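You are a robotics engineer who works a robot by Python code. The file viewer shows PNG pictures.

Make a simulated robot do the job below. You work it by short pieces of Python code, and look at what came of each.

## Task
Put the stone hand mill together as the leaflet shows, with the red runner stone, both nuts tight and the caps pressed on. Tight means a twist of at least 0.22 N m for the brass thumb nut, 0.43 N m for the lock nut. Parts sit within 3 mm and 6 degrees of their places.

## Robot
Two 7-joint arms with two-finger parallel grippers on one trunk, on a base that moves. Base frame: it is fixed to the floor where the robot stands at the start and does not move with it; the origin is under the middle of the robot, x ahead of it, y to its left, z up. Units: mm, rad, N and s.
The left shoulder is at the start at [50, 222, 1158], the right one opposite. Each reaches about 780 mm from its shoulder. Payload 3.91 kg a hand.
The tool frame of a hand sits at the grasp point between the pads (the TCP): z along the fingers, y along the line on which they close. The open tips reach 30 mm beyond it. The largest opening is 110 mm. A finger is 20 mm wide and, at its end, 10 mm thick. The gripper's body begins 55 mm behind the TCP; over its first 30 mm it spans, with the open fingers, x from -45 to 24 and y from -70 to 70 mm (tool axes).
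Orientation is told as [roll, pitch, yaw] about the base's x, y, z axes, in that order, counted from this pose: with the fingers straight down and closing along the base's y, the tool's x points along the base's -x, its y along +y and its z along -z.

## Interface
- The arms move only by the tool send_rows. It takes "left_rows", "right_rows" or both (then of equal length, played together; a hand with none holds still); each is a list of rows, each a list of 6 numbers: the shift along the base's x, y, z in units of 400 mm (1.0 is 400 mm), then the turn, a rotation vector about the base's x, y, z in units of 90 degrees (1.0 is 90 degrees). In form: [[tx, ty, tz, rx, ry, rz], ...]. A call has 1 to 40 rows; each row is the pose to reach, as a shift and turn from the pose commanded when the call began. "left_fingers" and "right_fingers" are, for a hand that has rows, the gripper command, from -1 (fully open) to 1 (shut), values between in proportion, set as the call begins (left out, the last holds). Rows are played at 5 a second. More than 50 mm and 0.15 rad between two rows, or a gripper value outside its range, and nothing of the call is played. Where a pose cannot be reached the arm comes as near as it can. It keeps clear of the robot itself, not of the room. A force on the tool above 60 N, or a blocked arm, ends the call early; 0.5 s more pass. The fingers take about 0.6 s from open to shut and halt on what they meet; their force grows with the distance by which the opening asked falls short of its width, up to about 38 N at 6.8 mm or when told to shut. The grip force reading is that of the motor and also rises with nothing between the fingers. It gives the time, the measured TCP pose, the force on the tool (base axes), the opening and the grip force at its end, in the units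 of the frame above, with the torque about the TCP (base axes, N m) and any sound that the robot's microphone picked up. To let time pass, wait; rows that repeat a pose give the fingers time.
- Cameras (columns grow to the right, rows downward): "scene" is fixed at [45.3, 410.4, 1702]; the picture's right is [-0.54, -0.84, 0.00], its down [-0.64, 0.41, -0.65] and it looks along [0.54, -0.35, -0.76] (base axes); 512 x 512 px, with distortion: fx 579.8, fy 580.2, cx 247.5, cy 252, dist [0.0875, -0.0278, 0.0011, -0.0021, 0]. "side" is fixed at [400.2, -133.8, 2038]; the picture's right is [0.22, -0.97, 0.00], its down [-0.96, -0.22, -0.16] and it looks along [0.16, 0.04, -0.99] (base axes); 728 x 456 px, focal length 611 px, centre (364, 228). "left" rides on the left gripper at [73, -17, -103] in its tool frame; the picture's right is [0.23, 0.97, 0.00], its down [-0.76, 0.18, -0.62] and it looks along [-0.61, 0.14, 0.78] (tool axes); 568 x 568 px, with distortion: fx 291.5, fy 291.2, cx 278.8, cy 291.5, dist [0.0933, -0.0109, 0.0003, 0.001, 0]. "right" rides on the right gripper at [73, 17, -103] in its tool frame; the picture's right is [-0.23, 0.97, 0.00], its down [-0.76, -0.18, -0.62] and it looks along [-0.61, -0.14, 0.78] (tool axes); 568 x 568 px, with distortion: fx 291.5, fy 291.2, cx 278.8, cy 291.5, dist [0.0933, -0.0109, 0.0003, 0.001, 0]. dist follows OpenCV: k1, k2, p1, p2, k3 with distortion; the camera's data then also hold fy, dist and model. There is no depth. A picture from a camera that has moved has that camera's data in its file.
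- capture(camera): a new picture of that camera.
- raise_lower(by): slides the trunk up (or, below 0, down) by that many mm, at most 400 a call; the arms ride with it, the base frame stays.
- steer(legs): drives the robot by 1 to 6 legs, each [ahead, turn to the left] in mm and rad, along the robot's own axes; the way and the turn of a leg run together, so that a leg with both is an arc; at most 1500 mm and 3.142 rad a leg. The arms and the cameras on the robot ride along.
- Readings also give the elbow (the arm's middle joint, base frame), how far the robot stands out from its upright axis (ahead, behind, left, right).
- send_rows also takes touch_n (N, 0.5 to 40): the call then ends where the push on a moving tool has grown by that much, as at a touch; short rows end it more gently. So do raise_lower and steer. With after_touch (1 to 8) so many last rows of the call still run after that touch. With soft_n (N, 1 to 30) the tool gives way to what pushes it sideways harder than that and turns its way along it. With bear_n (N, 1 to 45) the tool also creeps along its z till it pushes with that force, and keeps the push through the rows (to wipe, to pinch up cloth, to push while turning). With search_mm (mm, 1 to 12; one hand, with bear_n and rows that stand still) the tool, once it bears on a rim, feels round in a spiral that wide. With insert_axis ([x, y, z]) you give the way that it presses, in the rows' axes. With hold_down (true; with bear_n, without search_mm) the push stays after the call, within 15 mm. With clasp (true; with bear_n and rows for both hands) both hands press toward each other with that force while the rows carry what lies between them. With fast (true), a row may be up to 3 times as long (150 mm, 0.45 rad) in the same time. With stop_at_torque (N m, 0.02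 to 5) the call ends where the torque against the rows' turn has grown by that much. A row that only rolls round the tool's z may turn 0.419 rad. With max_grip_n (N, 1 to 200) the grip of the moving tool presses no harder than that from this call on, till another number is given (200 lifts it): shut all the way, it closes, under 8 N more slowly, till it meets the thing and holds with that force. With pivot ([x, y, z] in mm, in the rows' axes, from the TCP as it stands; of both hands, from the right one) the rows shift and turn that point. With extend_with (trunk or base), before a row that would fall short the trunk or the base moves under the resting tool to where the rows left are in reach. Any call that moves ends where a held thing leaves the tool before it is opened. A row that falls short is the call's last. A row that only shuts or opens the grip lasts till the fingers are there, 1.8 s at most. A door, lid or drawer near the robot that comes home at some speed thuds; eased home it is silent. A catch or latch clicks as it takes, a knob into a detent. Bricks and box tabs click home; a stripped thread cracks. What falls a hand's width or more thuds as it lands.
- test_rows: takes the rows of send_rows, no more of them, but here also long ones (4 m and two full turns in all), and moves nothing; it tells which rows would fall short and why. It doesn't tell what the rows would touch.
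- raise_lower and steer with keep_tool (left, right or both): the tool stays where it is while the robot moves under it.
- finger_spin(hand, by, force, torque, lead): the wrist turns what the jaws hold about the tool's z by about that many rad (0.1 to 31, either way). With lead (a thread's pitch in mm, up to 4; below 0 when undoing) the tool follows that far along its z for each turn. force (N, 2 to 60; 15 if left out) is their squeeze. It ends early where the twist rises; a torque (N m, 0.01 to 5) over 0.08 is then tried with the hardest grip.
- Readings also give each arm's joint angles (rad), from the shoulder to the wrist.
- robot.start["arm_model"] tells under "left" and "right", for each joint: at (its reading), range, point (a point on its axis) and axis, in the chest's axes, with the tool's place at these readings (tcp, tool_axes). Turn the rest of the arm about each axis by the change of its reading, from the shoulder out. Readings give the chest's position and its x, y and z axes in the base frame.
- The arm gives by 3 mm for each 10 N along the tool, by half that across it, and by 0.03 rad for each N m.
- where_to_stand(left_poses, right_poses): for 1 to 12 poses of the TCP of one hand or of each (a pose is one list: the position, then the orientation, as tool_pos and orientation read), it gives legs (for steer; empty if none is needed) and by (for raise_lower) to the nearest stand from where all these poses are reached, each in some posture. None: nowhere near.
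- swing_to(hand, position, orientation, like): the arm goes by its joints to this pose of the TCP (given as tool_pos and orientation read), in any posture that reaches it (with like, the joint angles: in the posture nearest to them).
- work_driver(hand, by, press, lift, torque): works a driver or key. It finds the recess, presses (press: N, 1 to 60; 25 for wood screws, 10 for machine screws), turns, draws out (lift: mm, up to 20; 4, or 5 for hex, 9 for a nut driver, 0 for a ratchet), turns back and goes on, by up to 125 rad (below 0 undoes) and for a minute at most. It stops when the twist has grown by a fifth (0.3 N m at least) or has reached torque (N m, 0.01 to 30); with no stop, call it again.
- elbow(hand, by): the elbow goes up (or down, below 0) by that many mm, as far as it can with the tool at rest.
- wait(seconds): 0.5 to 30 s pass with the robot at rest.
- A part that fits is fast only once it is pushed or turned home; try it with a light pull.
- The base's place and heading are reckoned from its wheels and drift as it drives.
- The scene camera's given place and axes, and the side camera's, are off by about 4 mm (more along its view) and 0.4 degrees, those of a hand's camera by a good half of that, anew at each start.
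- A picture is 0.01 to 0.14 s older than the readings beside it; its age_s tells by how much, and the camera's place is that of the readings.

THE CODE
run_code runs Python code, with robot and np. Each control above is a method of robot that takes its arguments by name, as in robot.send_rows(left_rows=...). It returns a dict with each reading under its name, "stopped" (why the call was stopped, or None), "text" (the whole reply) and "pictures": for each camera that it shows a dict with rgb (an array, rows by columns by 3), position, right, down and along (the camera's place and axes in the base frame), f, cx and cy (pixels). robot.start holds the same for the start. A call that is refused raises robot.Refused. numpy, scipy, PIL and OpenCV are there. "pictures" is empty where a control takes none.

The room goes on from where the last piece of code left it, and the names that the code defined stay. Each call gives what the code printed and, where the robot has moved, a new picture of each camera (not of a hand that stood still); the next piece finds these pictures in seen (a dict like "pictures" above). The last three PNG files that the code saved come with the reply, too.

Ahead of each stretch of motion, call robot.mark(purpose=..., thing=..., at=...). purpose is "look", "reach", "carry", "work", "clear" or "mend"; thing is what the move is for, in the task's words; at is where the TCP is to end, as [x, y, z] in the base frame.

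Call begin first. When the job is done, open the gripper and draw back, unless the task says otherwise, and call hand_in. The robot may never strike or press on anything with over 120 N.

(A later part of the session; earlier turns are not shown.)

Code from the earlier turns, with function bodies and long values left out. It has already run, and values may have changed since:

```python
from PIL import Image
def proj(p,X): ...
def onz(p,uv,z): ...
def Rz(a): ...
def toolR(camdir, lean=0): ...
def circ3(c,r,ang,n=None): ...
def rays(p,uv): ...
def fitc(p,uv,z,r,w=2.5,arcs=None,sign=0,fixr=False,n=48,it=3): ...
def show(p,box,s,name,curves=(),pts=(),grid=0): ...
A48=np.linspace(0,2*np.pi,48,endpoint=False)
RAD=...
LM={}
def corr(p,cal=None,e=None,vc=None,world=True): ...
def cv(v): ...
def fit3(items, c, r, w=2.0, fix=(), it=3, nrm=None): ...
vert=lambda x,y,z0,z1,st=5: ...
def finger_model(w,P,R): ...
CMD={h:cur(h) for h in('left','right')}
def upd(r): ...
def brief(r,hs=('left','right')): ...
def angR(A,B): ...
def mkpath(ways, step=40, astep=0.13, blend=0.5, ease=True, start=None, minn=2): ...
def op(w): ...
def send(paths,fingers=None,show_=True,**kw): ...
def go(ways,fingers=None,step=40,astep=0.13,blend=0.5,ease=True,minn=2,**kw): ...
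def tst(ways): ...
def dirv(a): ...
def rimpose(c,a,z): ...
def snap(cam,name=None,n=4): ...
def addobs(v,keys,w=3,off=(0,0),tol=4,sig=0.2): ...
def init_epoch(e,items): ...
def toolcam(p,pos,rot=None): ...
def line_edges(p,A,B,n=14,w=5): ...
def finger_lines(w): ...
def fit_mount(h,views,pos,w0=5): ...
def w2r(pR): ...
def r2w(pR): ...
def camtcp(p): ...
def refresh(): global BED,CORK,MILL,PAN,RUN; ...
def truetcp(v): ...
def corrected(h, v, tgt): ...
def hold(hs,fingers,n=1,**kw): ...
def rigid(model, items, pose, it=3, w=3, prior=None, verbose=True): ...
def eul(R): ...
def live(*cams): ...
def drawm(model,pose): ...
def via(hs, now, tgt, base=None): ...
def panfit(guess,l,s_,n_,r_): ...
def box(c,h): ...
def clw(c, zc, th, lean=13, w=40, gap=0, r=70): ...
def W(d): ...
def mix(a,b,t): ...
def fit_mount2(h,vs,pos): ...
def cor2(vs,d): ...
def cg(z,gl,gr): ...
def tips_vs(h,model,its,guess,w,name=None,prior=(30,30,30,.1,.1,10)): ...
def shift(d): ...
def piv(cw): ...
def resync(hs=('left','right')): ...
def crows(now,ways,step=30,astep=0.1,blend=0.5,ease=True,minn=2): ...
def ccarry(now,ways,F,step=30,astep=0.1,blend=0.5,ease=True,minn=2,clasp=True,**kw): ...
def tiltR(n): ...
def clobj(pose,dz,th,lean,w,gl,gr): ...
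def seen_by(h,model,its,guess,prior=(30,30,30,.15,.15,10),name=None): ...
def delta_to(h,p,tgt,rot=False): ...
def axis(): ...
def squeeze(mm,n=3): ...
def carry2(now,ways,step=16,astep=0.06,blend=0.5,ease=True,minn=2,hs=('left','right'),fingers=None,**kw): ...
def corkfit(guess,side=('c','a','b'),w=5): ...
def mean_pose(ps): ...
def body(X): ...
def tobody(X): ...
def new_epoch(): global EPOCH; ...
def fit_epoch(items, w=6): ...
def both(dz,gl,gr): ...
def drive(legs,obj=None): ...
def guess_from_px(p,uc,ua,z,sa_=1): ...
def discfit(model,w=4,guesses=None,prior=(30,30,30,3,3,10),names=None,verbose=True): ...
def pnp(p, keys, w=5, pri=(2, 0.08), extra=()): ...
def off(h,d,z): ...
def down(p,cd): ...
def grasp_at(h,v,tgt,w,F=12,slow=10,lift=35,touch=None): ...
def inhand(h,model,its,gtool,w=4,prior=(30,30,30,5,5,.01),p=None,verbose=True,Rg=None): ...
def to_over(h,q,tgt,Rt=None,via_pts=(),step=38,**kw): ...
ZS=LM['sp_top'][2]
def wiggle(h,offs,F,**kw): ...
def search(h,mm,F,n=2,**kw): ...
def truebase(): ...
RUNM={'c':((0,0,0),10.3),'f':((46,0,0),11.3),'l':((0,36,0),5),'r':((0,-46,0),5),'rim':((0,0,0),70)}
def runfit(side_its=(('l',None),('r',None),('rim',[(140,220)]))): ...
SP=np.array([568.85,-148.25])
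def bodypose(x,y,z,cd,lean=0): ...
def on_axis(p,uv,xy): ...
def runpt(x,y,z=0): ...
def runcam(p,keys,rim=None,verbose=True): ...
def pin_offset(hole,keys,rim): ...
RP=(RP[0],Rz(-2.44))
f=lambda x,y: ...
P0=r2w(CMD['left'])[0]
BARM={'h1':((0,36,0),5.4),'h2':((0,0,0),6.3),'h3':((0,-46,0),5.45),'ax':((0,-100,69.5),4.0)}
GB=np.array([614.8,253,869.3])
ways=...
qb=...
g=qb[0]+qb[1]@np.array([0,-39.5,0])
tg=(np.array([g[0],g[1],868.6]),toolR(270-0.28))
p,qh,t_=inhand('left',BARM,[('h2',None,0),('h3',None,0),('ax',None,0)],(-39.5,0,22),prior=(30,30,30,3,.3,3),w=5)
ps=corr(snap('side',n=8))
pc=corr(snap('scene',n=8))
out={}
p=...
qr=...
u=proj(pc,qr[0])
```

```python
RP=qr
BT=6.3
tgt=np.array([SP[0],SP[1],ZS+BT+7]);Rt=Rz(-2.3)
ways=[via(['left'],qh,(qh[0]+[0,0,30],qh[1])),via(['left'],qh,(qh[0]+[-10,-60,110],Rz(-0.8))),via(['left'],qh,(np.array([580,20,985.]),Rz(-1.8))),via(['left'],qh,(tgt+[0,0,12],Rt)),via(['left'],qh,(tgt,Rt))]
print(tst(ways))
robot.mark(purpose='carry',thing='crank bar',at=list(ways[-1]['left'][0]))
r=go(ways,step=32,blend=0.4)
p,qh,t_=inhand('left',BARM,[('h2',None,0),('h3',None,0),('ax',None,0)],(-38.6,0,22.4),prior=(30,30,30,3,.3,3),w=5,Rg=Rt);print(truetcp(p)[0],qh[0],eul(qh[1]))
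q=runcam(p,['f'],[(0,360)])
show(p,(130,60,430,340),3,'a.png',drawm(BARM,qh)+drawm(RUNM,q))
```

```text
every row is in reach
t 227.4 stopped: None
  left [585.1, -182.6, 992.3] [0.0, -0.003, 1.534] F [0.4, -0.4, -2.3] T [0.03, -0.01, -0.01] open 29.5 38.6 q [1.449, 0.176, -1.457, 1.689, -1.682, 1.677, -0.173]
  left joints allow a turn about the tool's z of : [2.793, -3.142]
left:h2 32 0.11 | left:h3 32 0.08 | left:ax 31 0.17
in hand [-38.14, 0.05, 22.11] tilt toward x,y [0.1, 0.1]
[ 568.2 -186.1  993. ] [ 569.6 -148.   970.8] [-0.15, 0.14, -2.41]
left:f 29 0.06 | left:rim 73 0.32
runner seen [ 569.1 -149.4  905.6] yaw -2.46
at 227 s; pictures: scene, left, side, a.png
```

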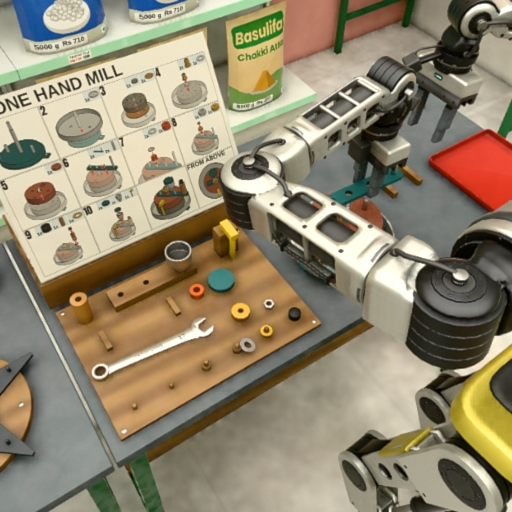

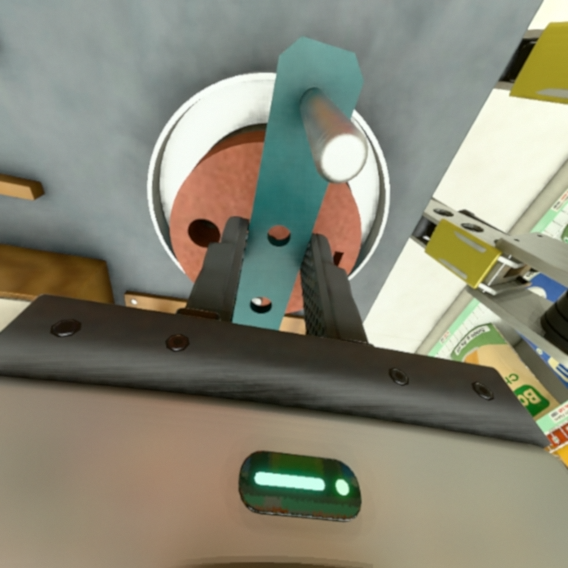

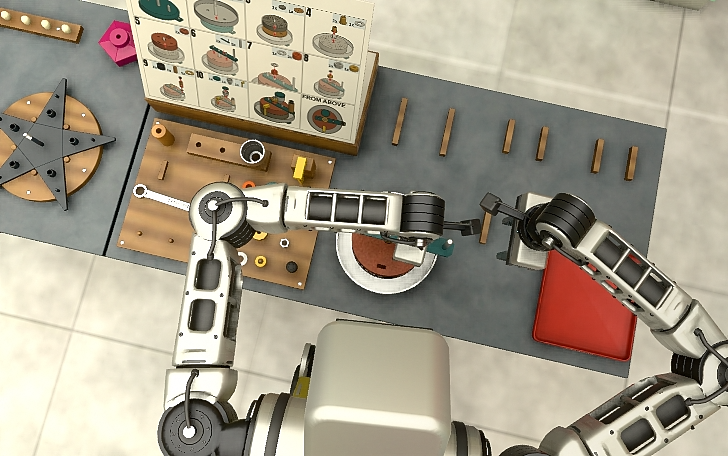

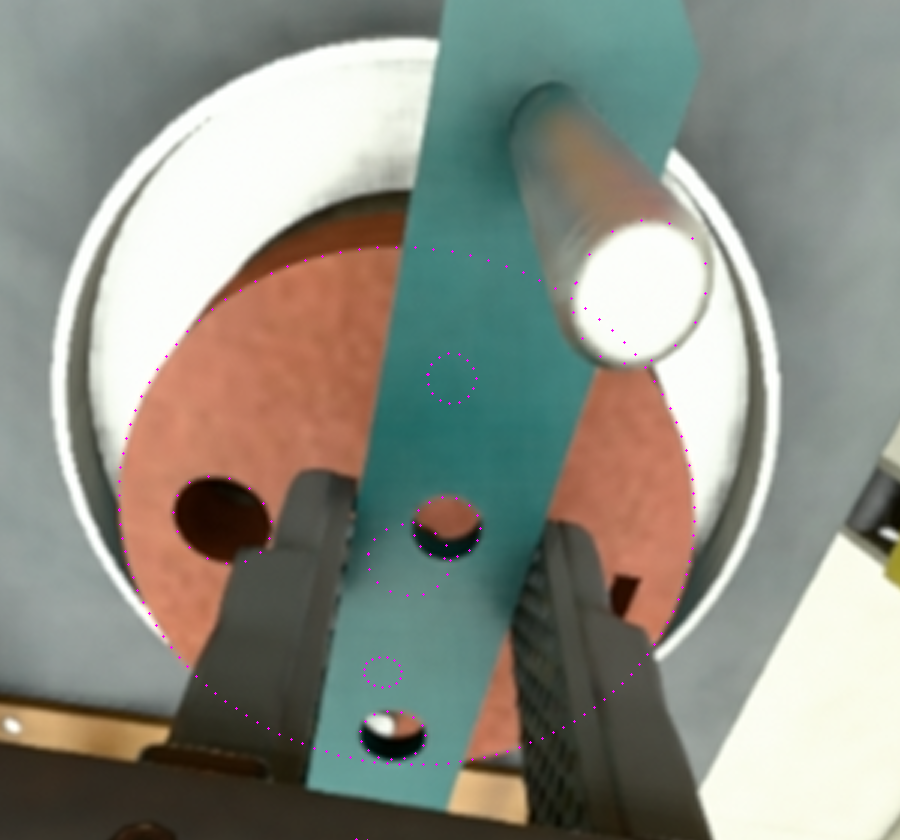

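```python
z0=CMD['left'][0][2]
r=go([shift({'left':(-1.2,-0.8,-3)}),shift({'left':(-1.2,-0.8,-33)})],step=5,ease=False,touch_n=3)
print(z0-r['left_tool_pos'][2])
p,qh,t_=inhand('left',BARM,[('h3',None,0),('ax',None,0)],(-38.6,0,22.4),prior=(.5,.5,.5,3,.3,3),w=4,Rg=Rt);print(truetcp(p)[0],qh[0],eul(qh[1]))
q=runcam(p,['f'],[(0,360)])
show(p,(130,60,430,340),3,'a.png',drawm(BARM,qh)+drawm(RUNM,q))
```

```text
t 229.3 stopped: None
  left [581.7, -183.3, 960.0] [0.0, -0.001, 1.534] F [0.0, -0.8, -3.5] T [0.02, 0.01, -0.02] open 29.5 38.1 q [1.396, 0.18, -1.506, 1.693, -1.74, 1.625, -0.169]
  left joints allow a turn about the tool's z of : [2.793, -3.316]
34.40398795559099
left:h3 32 0.08 | left:ax 31 0.37
in hand [-38.48, -0.08, 22.51] tilt toward x,y [0.1, -0.0]
[ 565.5 -186.2  961.1] [ 567.  -147.8  938.6] [0.01, 0.05, -2.62]
left:f 27 0.03 | left:rim 69 0.20
runner seen [ 569.8 -148.6  906. ] yaw -2.39
at 229 s; pictures: scene, left, side, a.png
```

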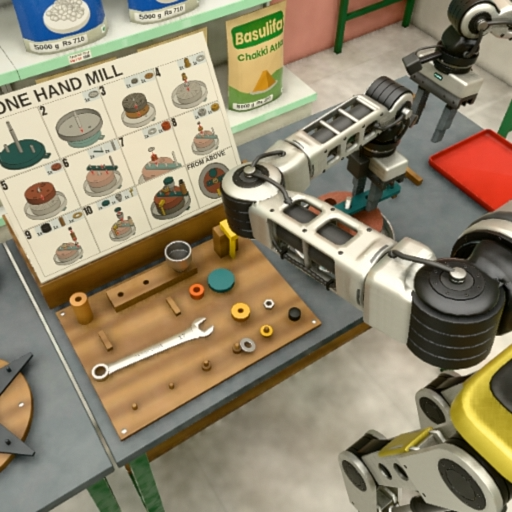

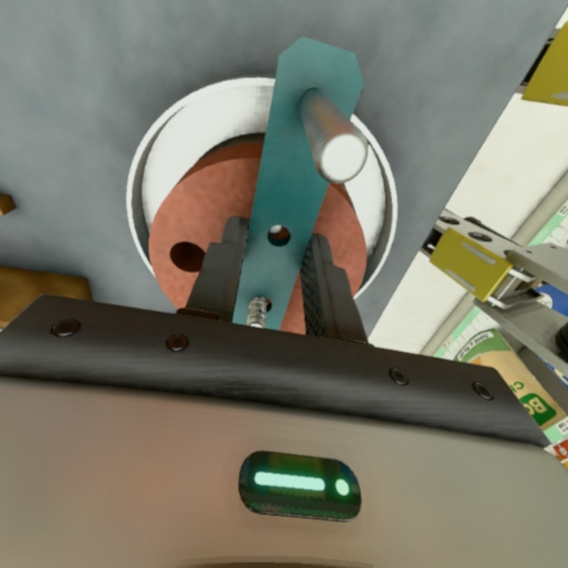

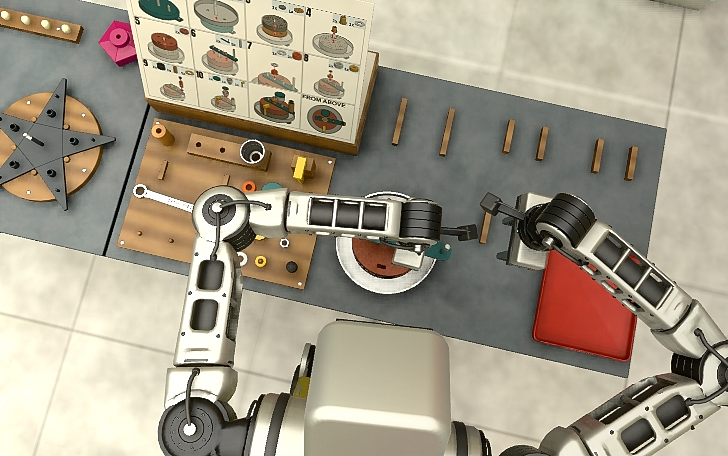

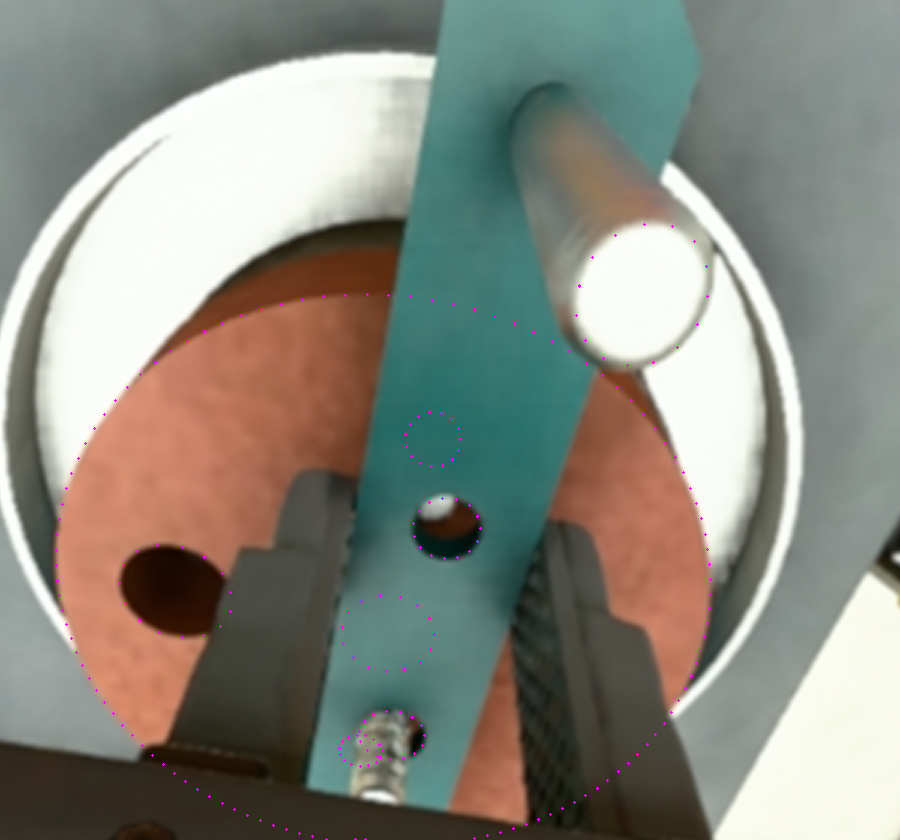

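```python
print(CMD['left'][0])
r=go([via(['left'],qh,(qh[0]+[2.3,-0.5,-1.5],Rz(0.25)@qh[1]))],minn=2,show_=True)
def barcheck(show_=True):
    global p,qh,q
    p,qh,t_=inhand('left',BARM,[('h3',None,0),('ax',None,0)],(-38.5,0,22.4),prior=(.5,.5,.5,3,.3,3),w=4,Rg=Rt);print(truetcp(p)[0],qh[0],eul(qh[1]))
    q=runcam(p,['f'],[(0,360)])
    pr=q[0]+q[1]@np.array([0,-46,23.7])
    show(p,(220,200,340,340),6,'a.png',drawm(BARM,qh)+[circ3(pr,4,A48)])
barcheck()
```

```text
[ 583.1 -183.8  961.4]
t 230.1 stopped: None
  left [584.5, -184.5, 959.2] [-0.001, -0.001, 1.543] F [-0.4, -0.3, -3.3] T [0.03, 0.0, 0.03] open 29.5 38.1 q [1.395, 0.173, -1.508, 1.679, -1.742, 1.621, -0.169]
  left joints allow a turn about the tool's z of : [2.793, -3.316]
left:h3 30 0.12 | left:ax 31 0.33
in hand [-38.4, -0.01, 22.57] tilt toward x,y [0.1, -0.0]
[ 569.1 -188.4  959.6] [ 570.2 -150.   937.1] [0.01, 0.13, -2.04]
left:f 23 0.07 | left:rim 66 0.22
runner seen [ 570.8 -149.4  905.9] yaw -2.48
at 230 s; pictures: scene, side, a.png
```

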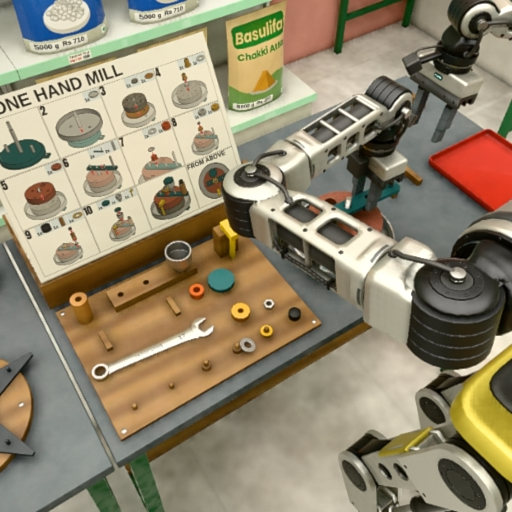

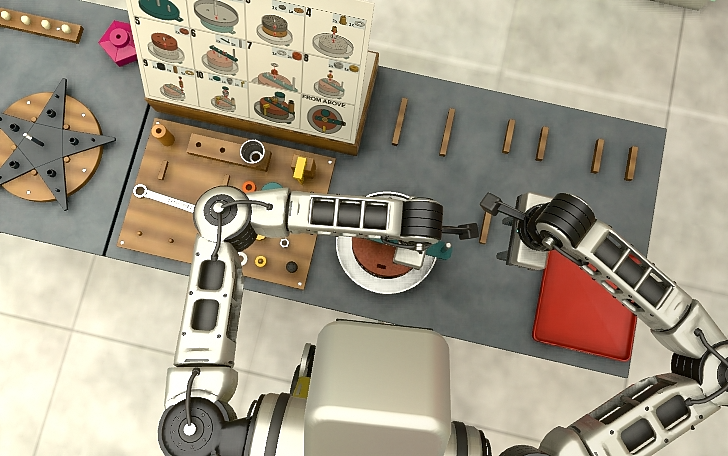

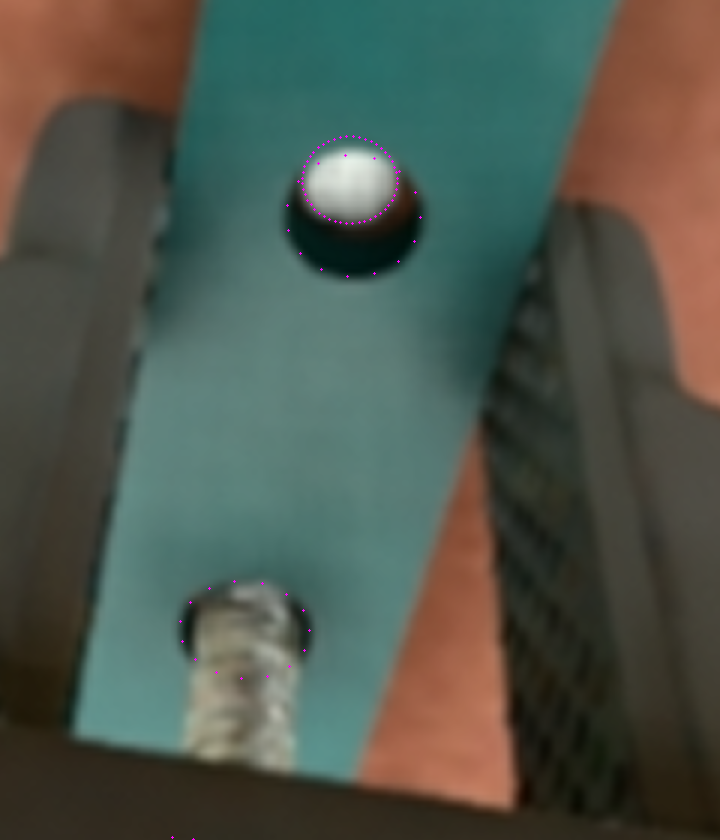

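```python
z0=r['left_tool_pos'][2]
r=go([shift({'left':(0,0.8,-1)}),shift({'left':(0,0.8,-7)}),shift({'left':(-0.2,0.8,-28)})],step=4,ease=False,touch_n=6)
print(z0-r['left_tool_pos'][2])
barcheck()
```

```text
t 232.4 stopped: stopped in row 8 (left hand): the force on the tool changed by as much as was asked; the commanded pose now lies on the row's line, as far along as the tool got
  left [585.5, -184.0, 935.4] [-0.001, 0.0, 1.543] F [-0.5, 0.5, -1.7] T [0.07, -0.01, -0.01] open 29.5 37.6 q [1.36, 0.175, -1.541, 1.665, -1.782, 1.583, -0.18]
  left joints allow a turn about the tool's z of : [2.793, -3.316]
  stopped in row 8 (left hand) : the force on the tool changed by as much as was asked; the commanded pose now lies on the row's line, as far along as the tool got
23.800000000000068
left:h3 28 0.15 | left:ax 32 0.41
in hand [-38.64, 0.05, 22.27] tilt toward x,y [0.1, -0.2]
[ 568.3 -187.9  936.9] [ 569.4 -149.2  914.6] [0.19, 0.1, -2.08]
left:f 22 0.06 | left:rim 75 0.26
runner seen [ 569.8 -149.4  906.3] yaw -2.54
at 232 s; pictures: scene, left, side, a.png
```

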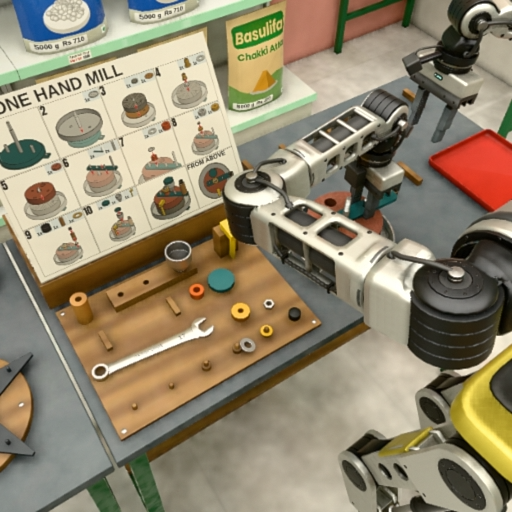

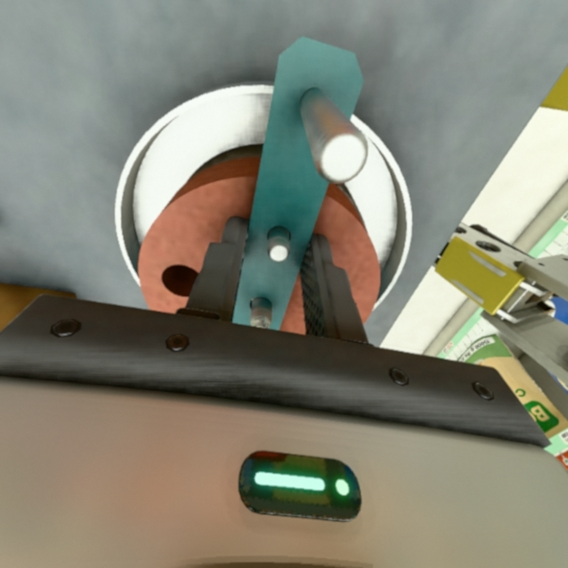

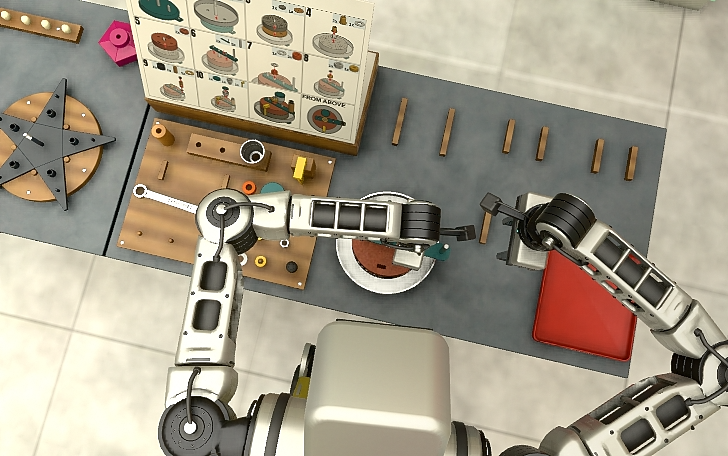

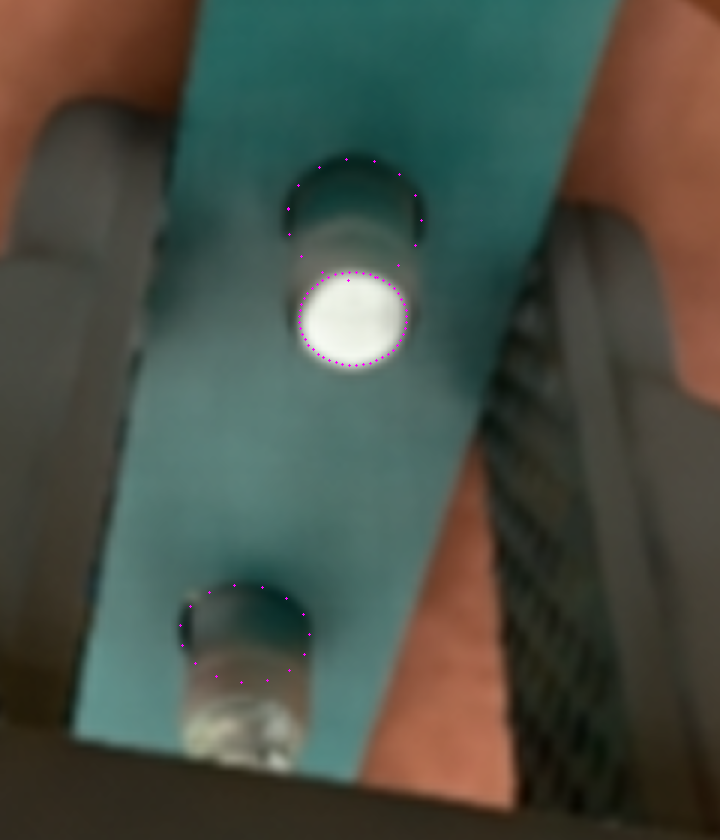

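```python
pc=corr(snap('scene',n=8));show(pc,(150,205,320,365),5.5,'a.png',grid=20)
p=cv('left15');Image.fromarray(p['rgb']).save('b.png');print(truetcp(p))
pr=corr(snap('left',n=4));show(pr,(400,150,568,350),4.5,'c.png',grid=20)
```

```text
(array([ 612.9,   15. , 1027.2]), array([[ 0., -1.,  0.],
       [-1., -0., -0.],
       [ 0., -0., -1.]]))
at 232 s; pictures: a.png, b.png, c.png
```

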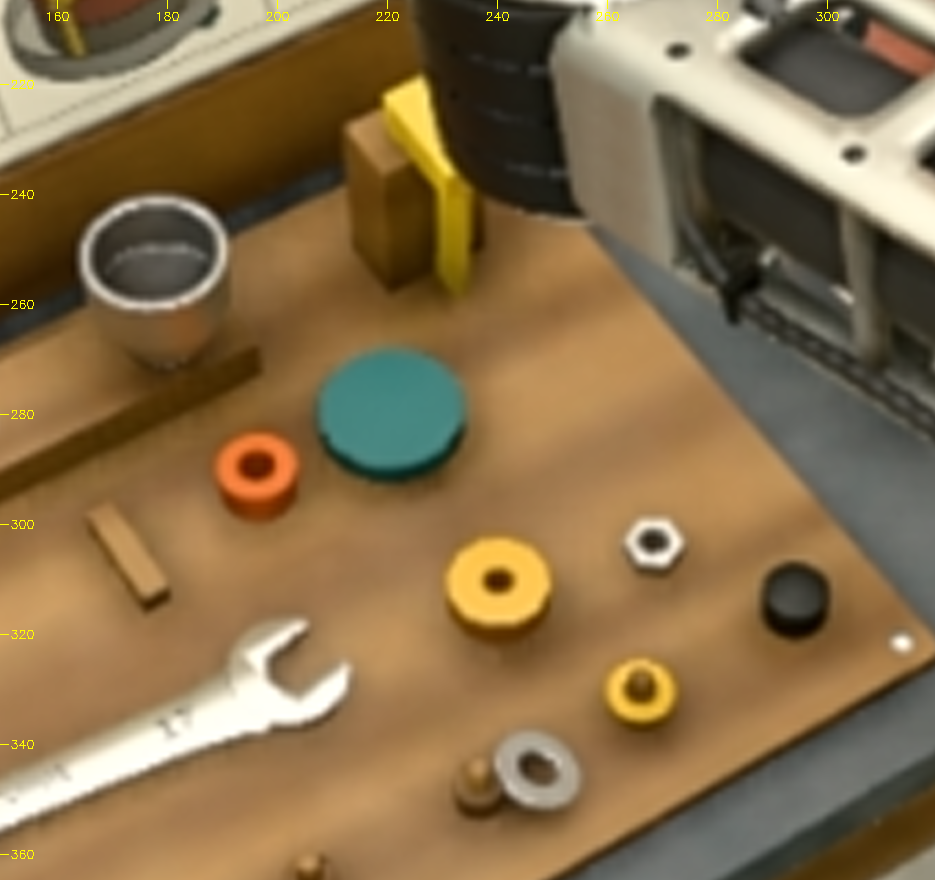

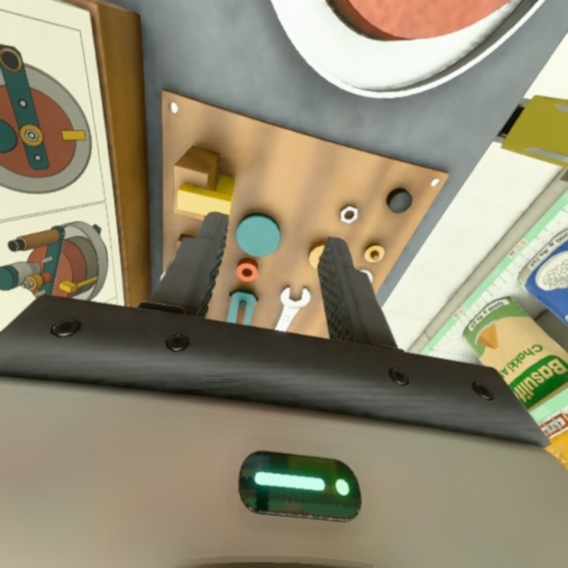

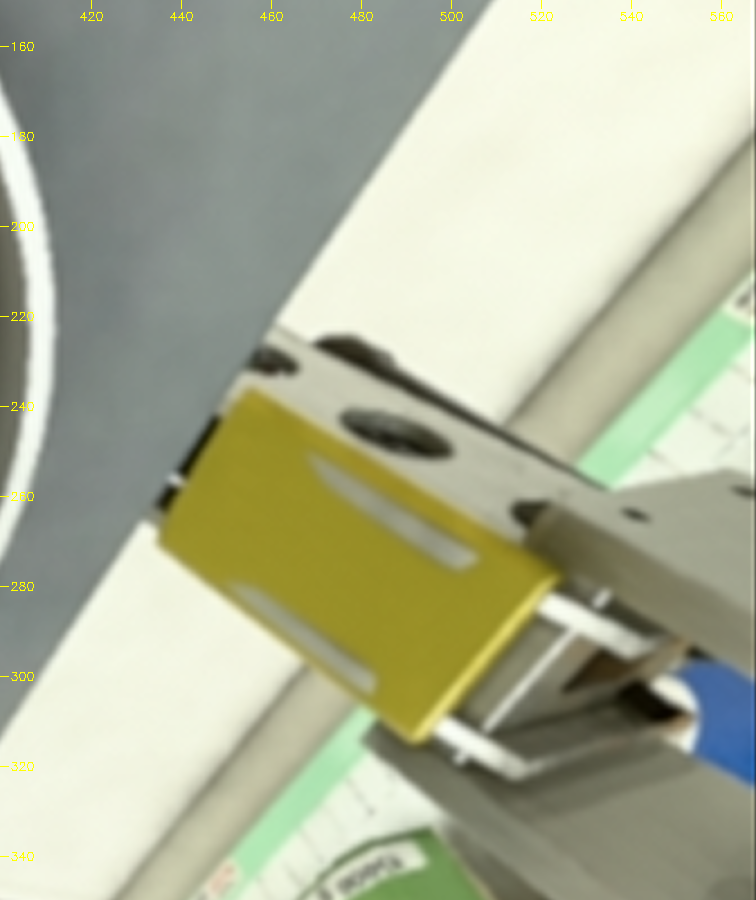

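```python
p=cv('barA');P_,R_=truetcp(p)
def ontool(p,uv,ax,val):
    P_,R_=truetcp(p);o=R_.T@(p['position']-P_);v=R_.T@rays(p,np.array([uv],float))[0];t=(val-o[ax])/v[ax];return o+v*t
for uv in[(207,215),(203,238),(190,239),(186,255),(158,300),(152,308),(147,309)]: print(uv,ontool(p,uv,0,10).round(1))
show(p,(130,190,260,330),6,'a.png',grid=10)
pc=corr(snap('scene',n=8))
for z in(827.5,829): print(onz(pc,(150+259/5.5,205+519/5.5),z))
a=fitc(pc,np.array(LM['orange']),None,13,w=3);print(a['c'],a['r'])
```

```text
(207, 215) [ 10.  -34.2  23.3]
(203, 238) [ 10.  -31.9   2.3]
(190, 239) [ 10.  -36.4  -0.5]
(186, 255) [ 10.  -35.2 -12.2]
(158, 300) [ 10.  -36.9 -38.3]
(152, 308) [ 10.  -37.4 -42. ]
(147, 309) [ 10.  -38.5 -42.7]
[607.5 150.8 827.5]
[606.5 151.2 829. ]
[613.9 146.1 842.8] 9.575660961228952
at 232 s; pictures: a.png
```

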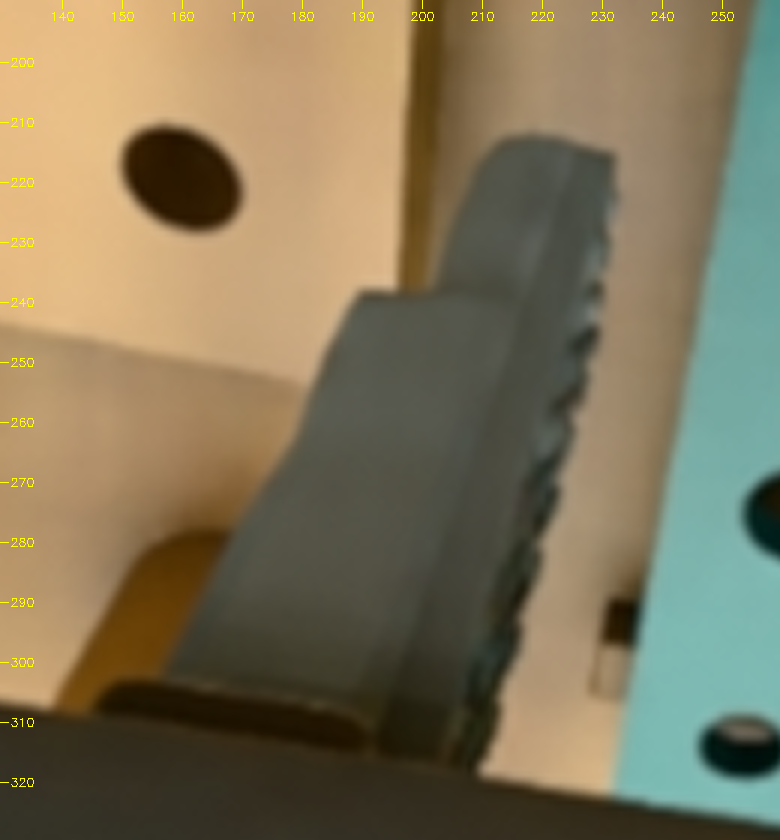

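```python
P0=r2w(CMD['left'])[0]
robot.mark(purpose='clear',thing='crank bar',at=list(CMD['left'][0]+[0,0,65]))
hold(['left'],{'left':op(38)},show_=False)
OR=np.array([615.5,145.6,842.8])
ways=[W({'left':down(P0+[0,0,68],268)}),W({'left':down([600,40,1005],270)}),W({'left':down(OR+[-1,1,125],270)}),W({'left':down(OR+[-1,1,82],270)})]
robot.mark(purpose='reach',thing='orange rubber ring',at=list(ways[-1]['left'][0]))
r=go(ways,step=42,blend=0.35)
p=corr(snap('left','orA',n=6));print(truetcp(p)[0])
show(p,(150,80,390,320),3.5,'a.png',[circ3(OR,13,A48)],grid=20)
```

```text
t 236.0 stopped: None
  left [630.2, 148.0, 924.9] [-0.001, -0.001, 1.58] F [0.0, 1.1, -0.5] T [0.02, -0.01, -0.03] open 37.6 0.0 q [1.278, 1.014, -1.417, 1.71, -1.738, 1.497, -0.939]
  left joints allow a turn about the tool's z of : [2.094, -4.014]
[614.  145.1 927.2]
at 236 s; pictures: scene, left, side, a.png
```

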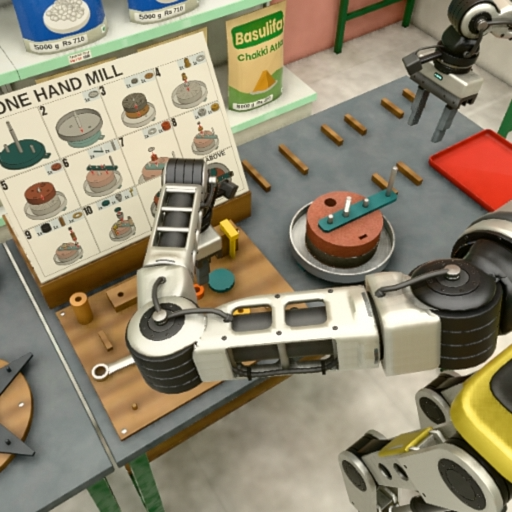

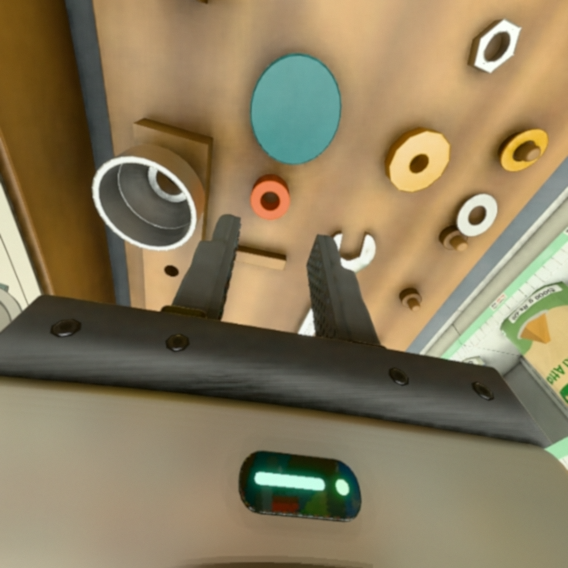

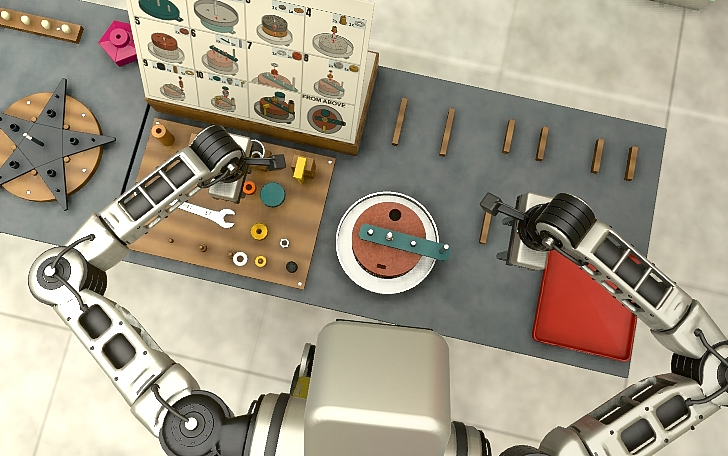

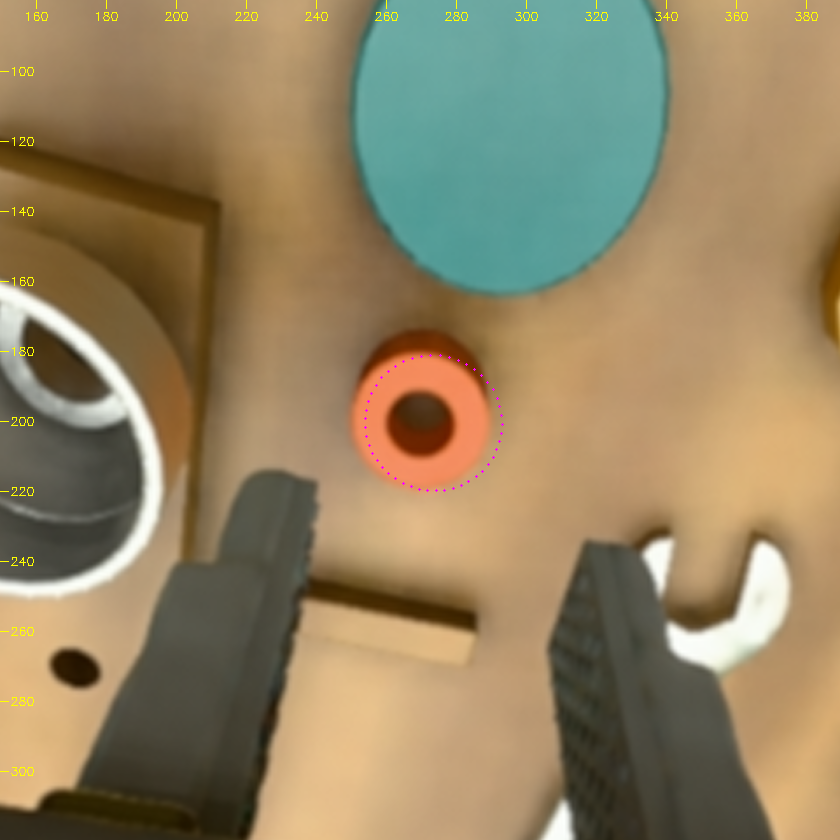

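```python
ao=fitc(p,np.array(LM['orange']),None,13,w=3);ai=fitc(p,np.array(LM['orange']),None,6.5,w=3);print(ao['c'],ao['r'],ai['c'],ai['r'])
for k in('lid','thumb','hexnut','brasswash'):
    a=fitc(p,np.array(LM[k]),None,RAD[k],w=3);print(k,a['c'],a['r'],a['rms'])
a=fitc(p,np.array([679.8,145.7,890.1]),None,24.5,w=3);print('hop',a['c'],a['r'])
print(onz(p,(270.5,173.5),827.5))
show(p,(370,0,568,270),4,'a.png',grid=20)
```

```text
[617.9 145.9 842.8] 13.008331290754212 [618.  145.9 842.8] 6.384186363670424
lid [614.3  96.5 843.2] 24.214535478819403 0.14118380851071138
thumb [535.9 103.7 843.6] 5.257915025868161 0.03627006457124889
hexnut [525.3  50.2 836.6] 5.349736051691692 0.07631347127134747
brasswash [479.5  86.7 839. ] 10.90565854221979 0.10068753829088471
hop [679.8 146.2 890.1] 24.00174094072128
[620.5 133.6 827.5]
at 236 s; pictures: a.png
```

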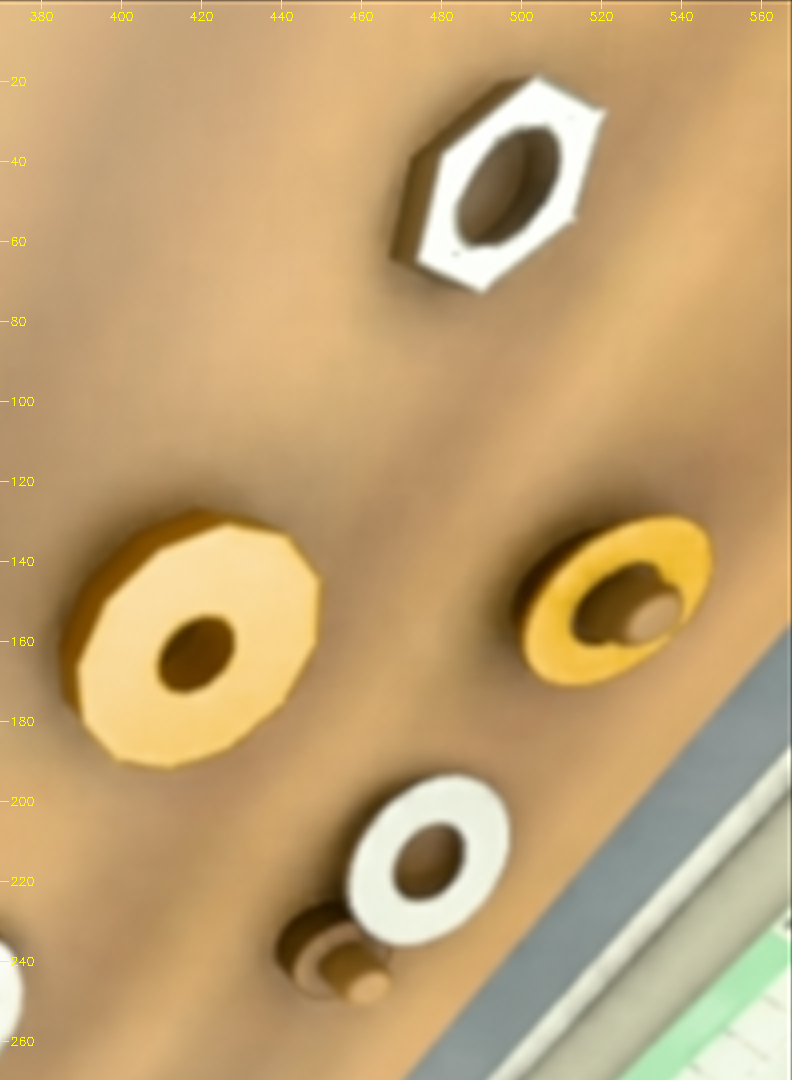

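```python
tg=down([617.7,145.9,863.0],270)
robot.mark(purpose='reach',thing='orange rubber ring',at=list(w2r(tg)[0]))
t2=corrected('left','orA',tg)
r=go([{'left':(t2[0]+[0,0,12],t2[1])},{'left':t2}],step=22,blend=0.2,show_=False)
r=hold(['left'],{'left':1.0},max_grip_n=14)
ORM={'o':((0,0,0),13.0),'i':((0,0,0),6.4)}
p,qh,t_=inhand('left',ORM,[('i',None,0)],(0,0,20.2),prior=(30,30,.01,.01,.01,.01),w=5);print(truetcp(p)[0],qh[0])
show(p,(220,170,340,310),6,'a.png',drawm(ORM,qh))
```

```text
t 239.0 stopped: None
  left [634.0, 149.5, 862.3] [-0.003, -0.003, 1.58] F [-0.1, -0.3, 0.1] T [0.01, -0.01, 0.03] open 25.5 11.3 q [1.166, 0.963, -1.459, 1.613, -1.815, 1.36, -0.967]
  left_mean force : [-0.23, 0.02, -0.07]
  right_mean force : [0.22, 0.11, 0.29]
  left joints allow a turn about the tool's z of : [1.92, -4.014]
left:i 32 0.04
in hand [0.66, 0.35, 20.2] tilt toward x,y [0.0, 0.0]
[616.1 146.8 861.7] [615.8 146.1 841.5]
at 239 s; pictures: scene, left, side, a.png
```

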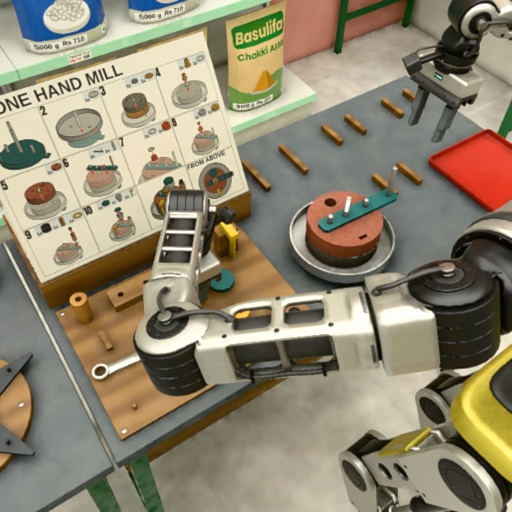

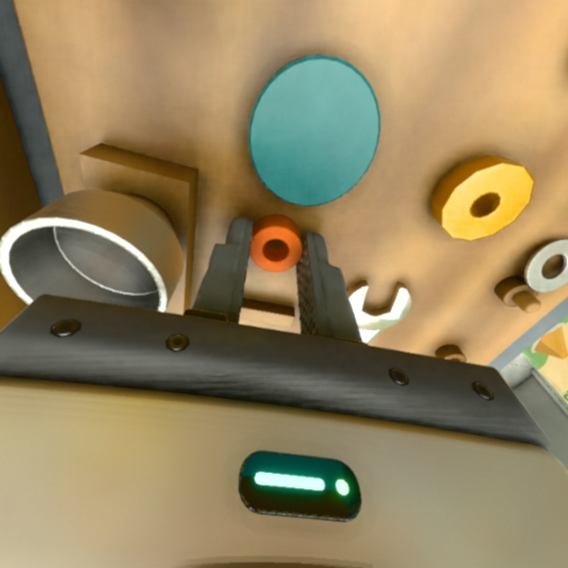

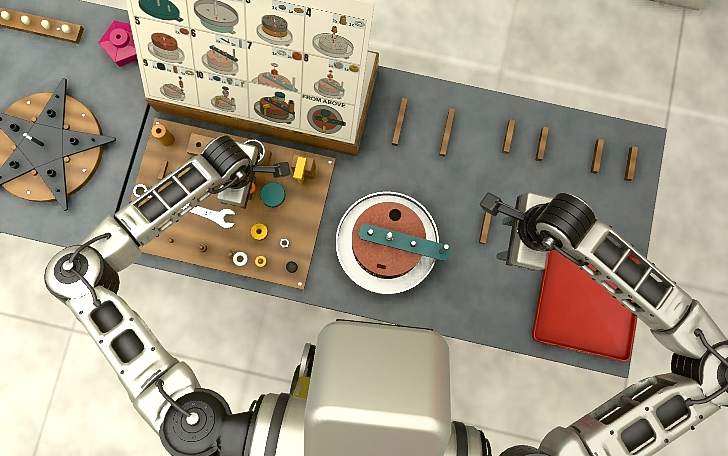

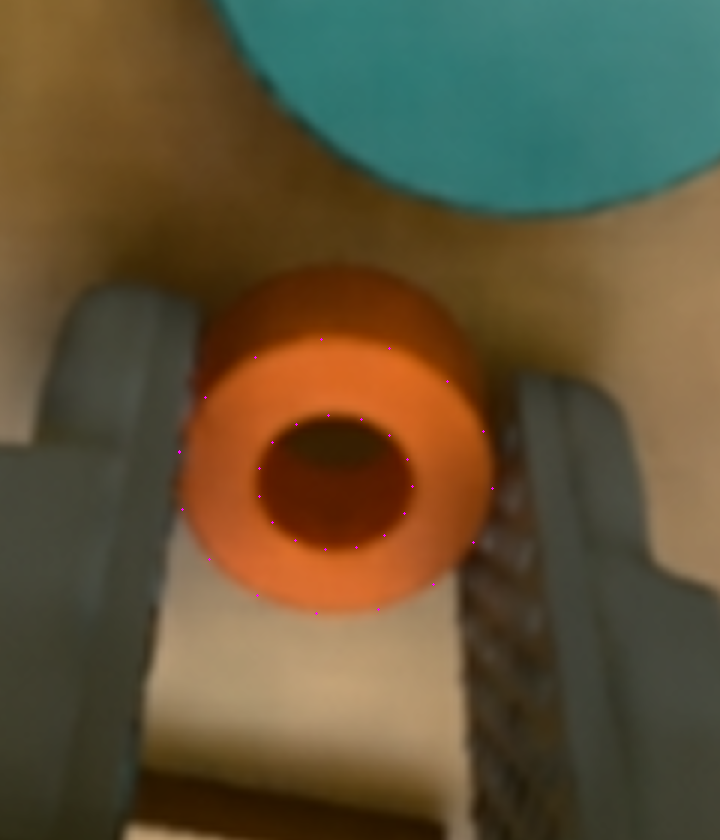

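```python
ps=corr(snap('side',n=8));pc=corr(snap('scene',n=8))
RP=rigid(RUNM,[(ps,'f',None,0),(ps,'rim',[(20,70),(120,240),(290,340)],0),(pc,'f',None,0),(pc,'rim',[(120,240)],0)],RP,w=3,it=4,prior=[30,30,.1,.02,.02,10]);print(RP[0],eul(RP[1]))
for nm,c in[('L',runpt(0,36)+[0,0,23.7]),('R',runpt(0,-46)+[0,0,23.7]),('A',runpt(0,-100)+[0,0,75.7])]:
    a=fitc(ps,c,None,4,w=2.5);print(nm,a['c'].round(2),round(a['r'],2))
P_,R_=truetcp(p);qh=(P_+R_@np.array([1.0,0.35,19.5]),np.eye(3))
tgt=np.array([SP[0],SP[1],ZS+14+6])
robot.mark(purpose='carry',thing='orange rubber ring',at=list(via(['left'],qh,(tgt,np.eye(3)))['left'][0]))
r=to_over('left',qh,tgt,via_pts=[qh[0]+[-2,0,60],[595,10,990],tgt+[0,8,14]],blend=0.4)
p,qh,t_=inhand('left',ORM,[('i',None,0)],(1,0.35,19.5),prior=(30,30,.01,.01,.01,.01),w=4);print(truetcp(p)[0],qh[0])
q=runcam(p,['f'],[(0,360)])
show(p,(200,130,360,310),5,'a.png',drawm(ORM,qh)+drawm(RUNM,q)+[circ3(np.array([*(SP[:2]+q[0][:2]-RP[0][:2]),912]),6.3,A48)])
```

```text
side:f 32 0.15 | side:rim 60 0.16 | scene:f 32 0.07 | scene:rim 40 0.06
[ 569.9 -149.   905.7] [-0.0, -0.01, -2.19]
L [ 571.5 -113.3  929.5] 4.2
R [ 568.3 -194.1  929.5] 3.95
A [ 566.8 -248.6  981.5] 4.01
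t 241.9 stopped: None
  left [583.8, -145.1, 997.5] [-0.003, -0.003, 1.58] F [0.2, -0.5, -0.6] T [-0.01, 0.0, 0.0] open 25.5 11.5 q [1.452, 0.297, -1.436, 1.782, -1.665, 1.695, -0.155]
  left joints allow a turn about the tool's z of : [2.793, -3.142]
left:i 32 0.04
in hand [1.11, 0.29, 19.5] tilt toward x,y [-0.0, -0.0]
[ 569.8 -148.9  998.8] [ 569.6 -149.9  979.3]
left:f 32 0.05 | left:rim 95 0.17
runner seen [ 571.1 -149.5  905.6] yaw -2.74
at 242 s; pictures: scene, left, side, a.png
```

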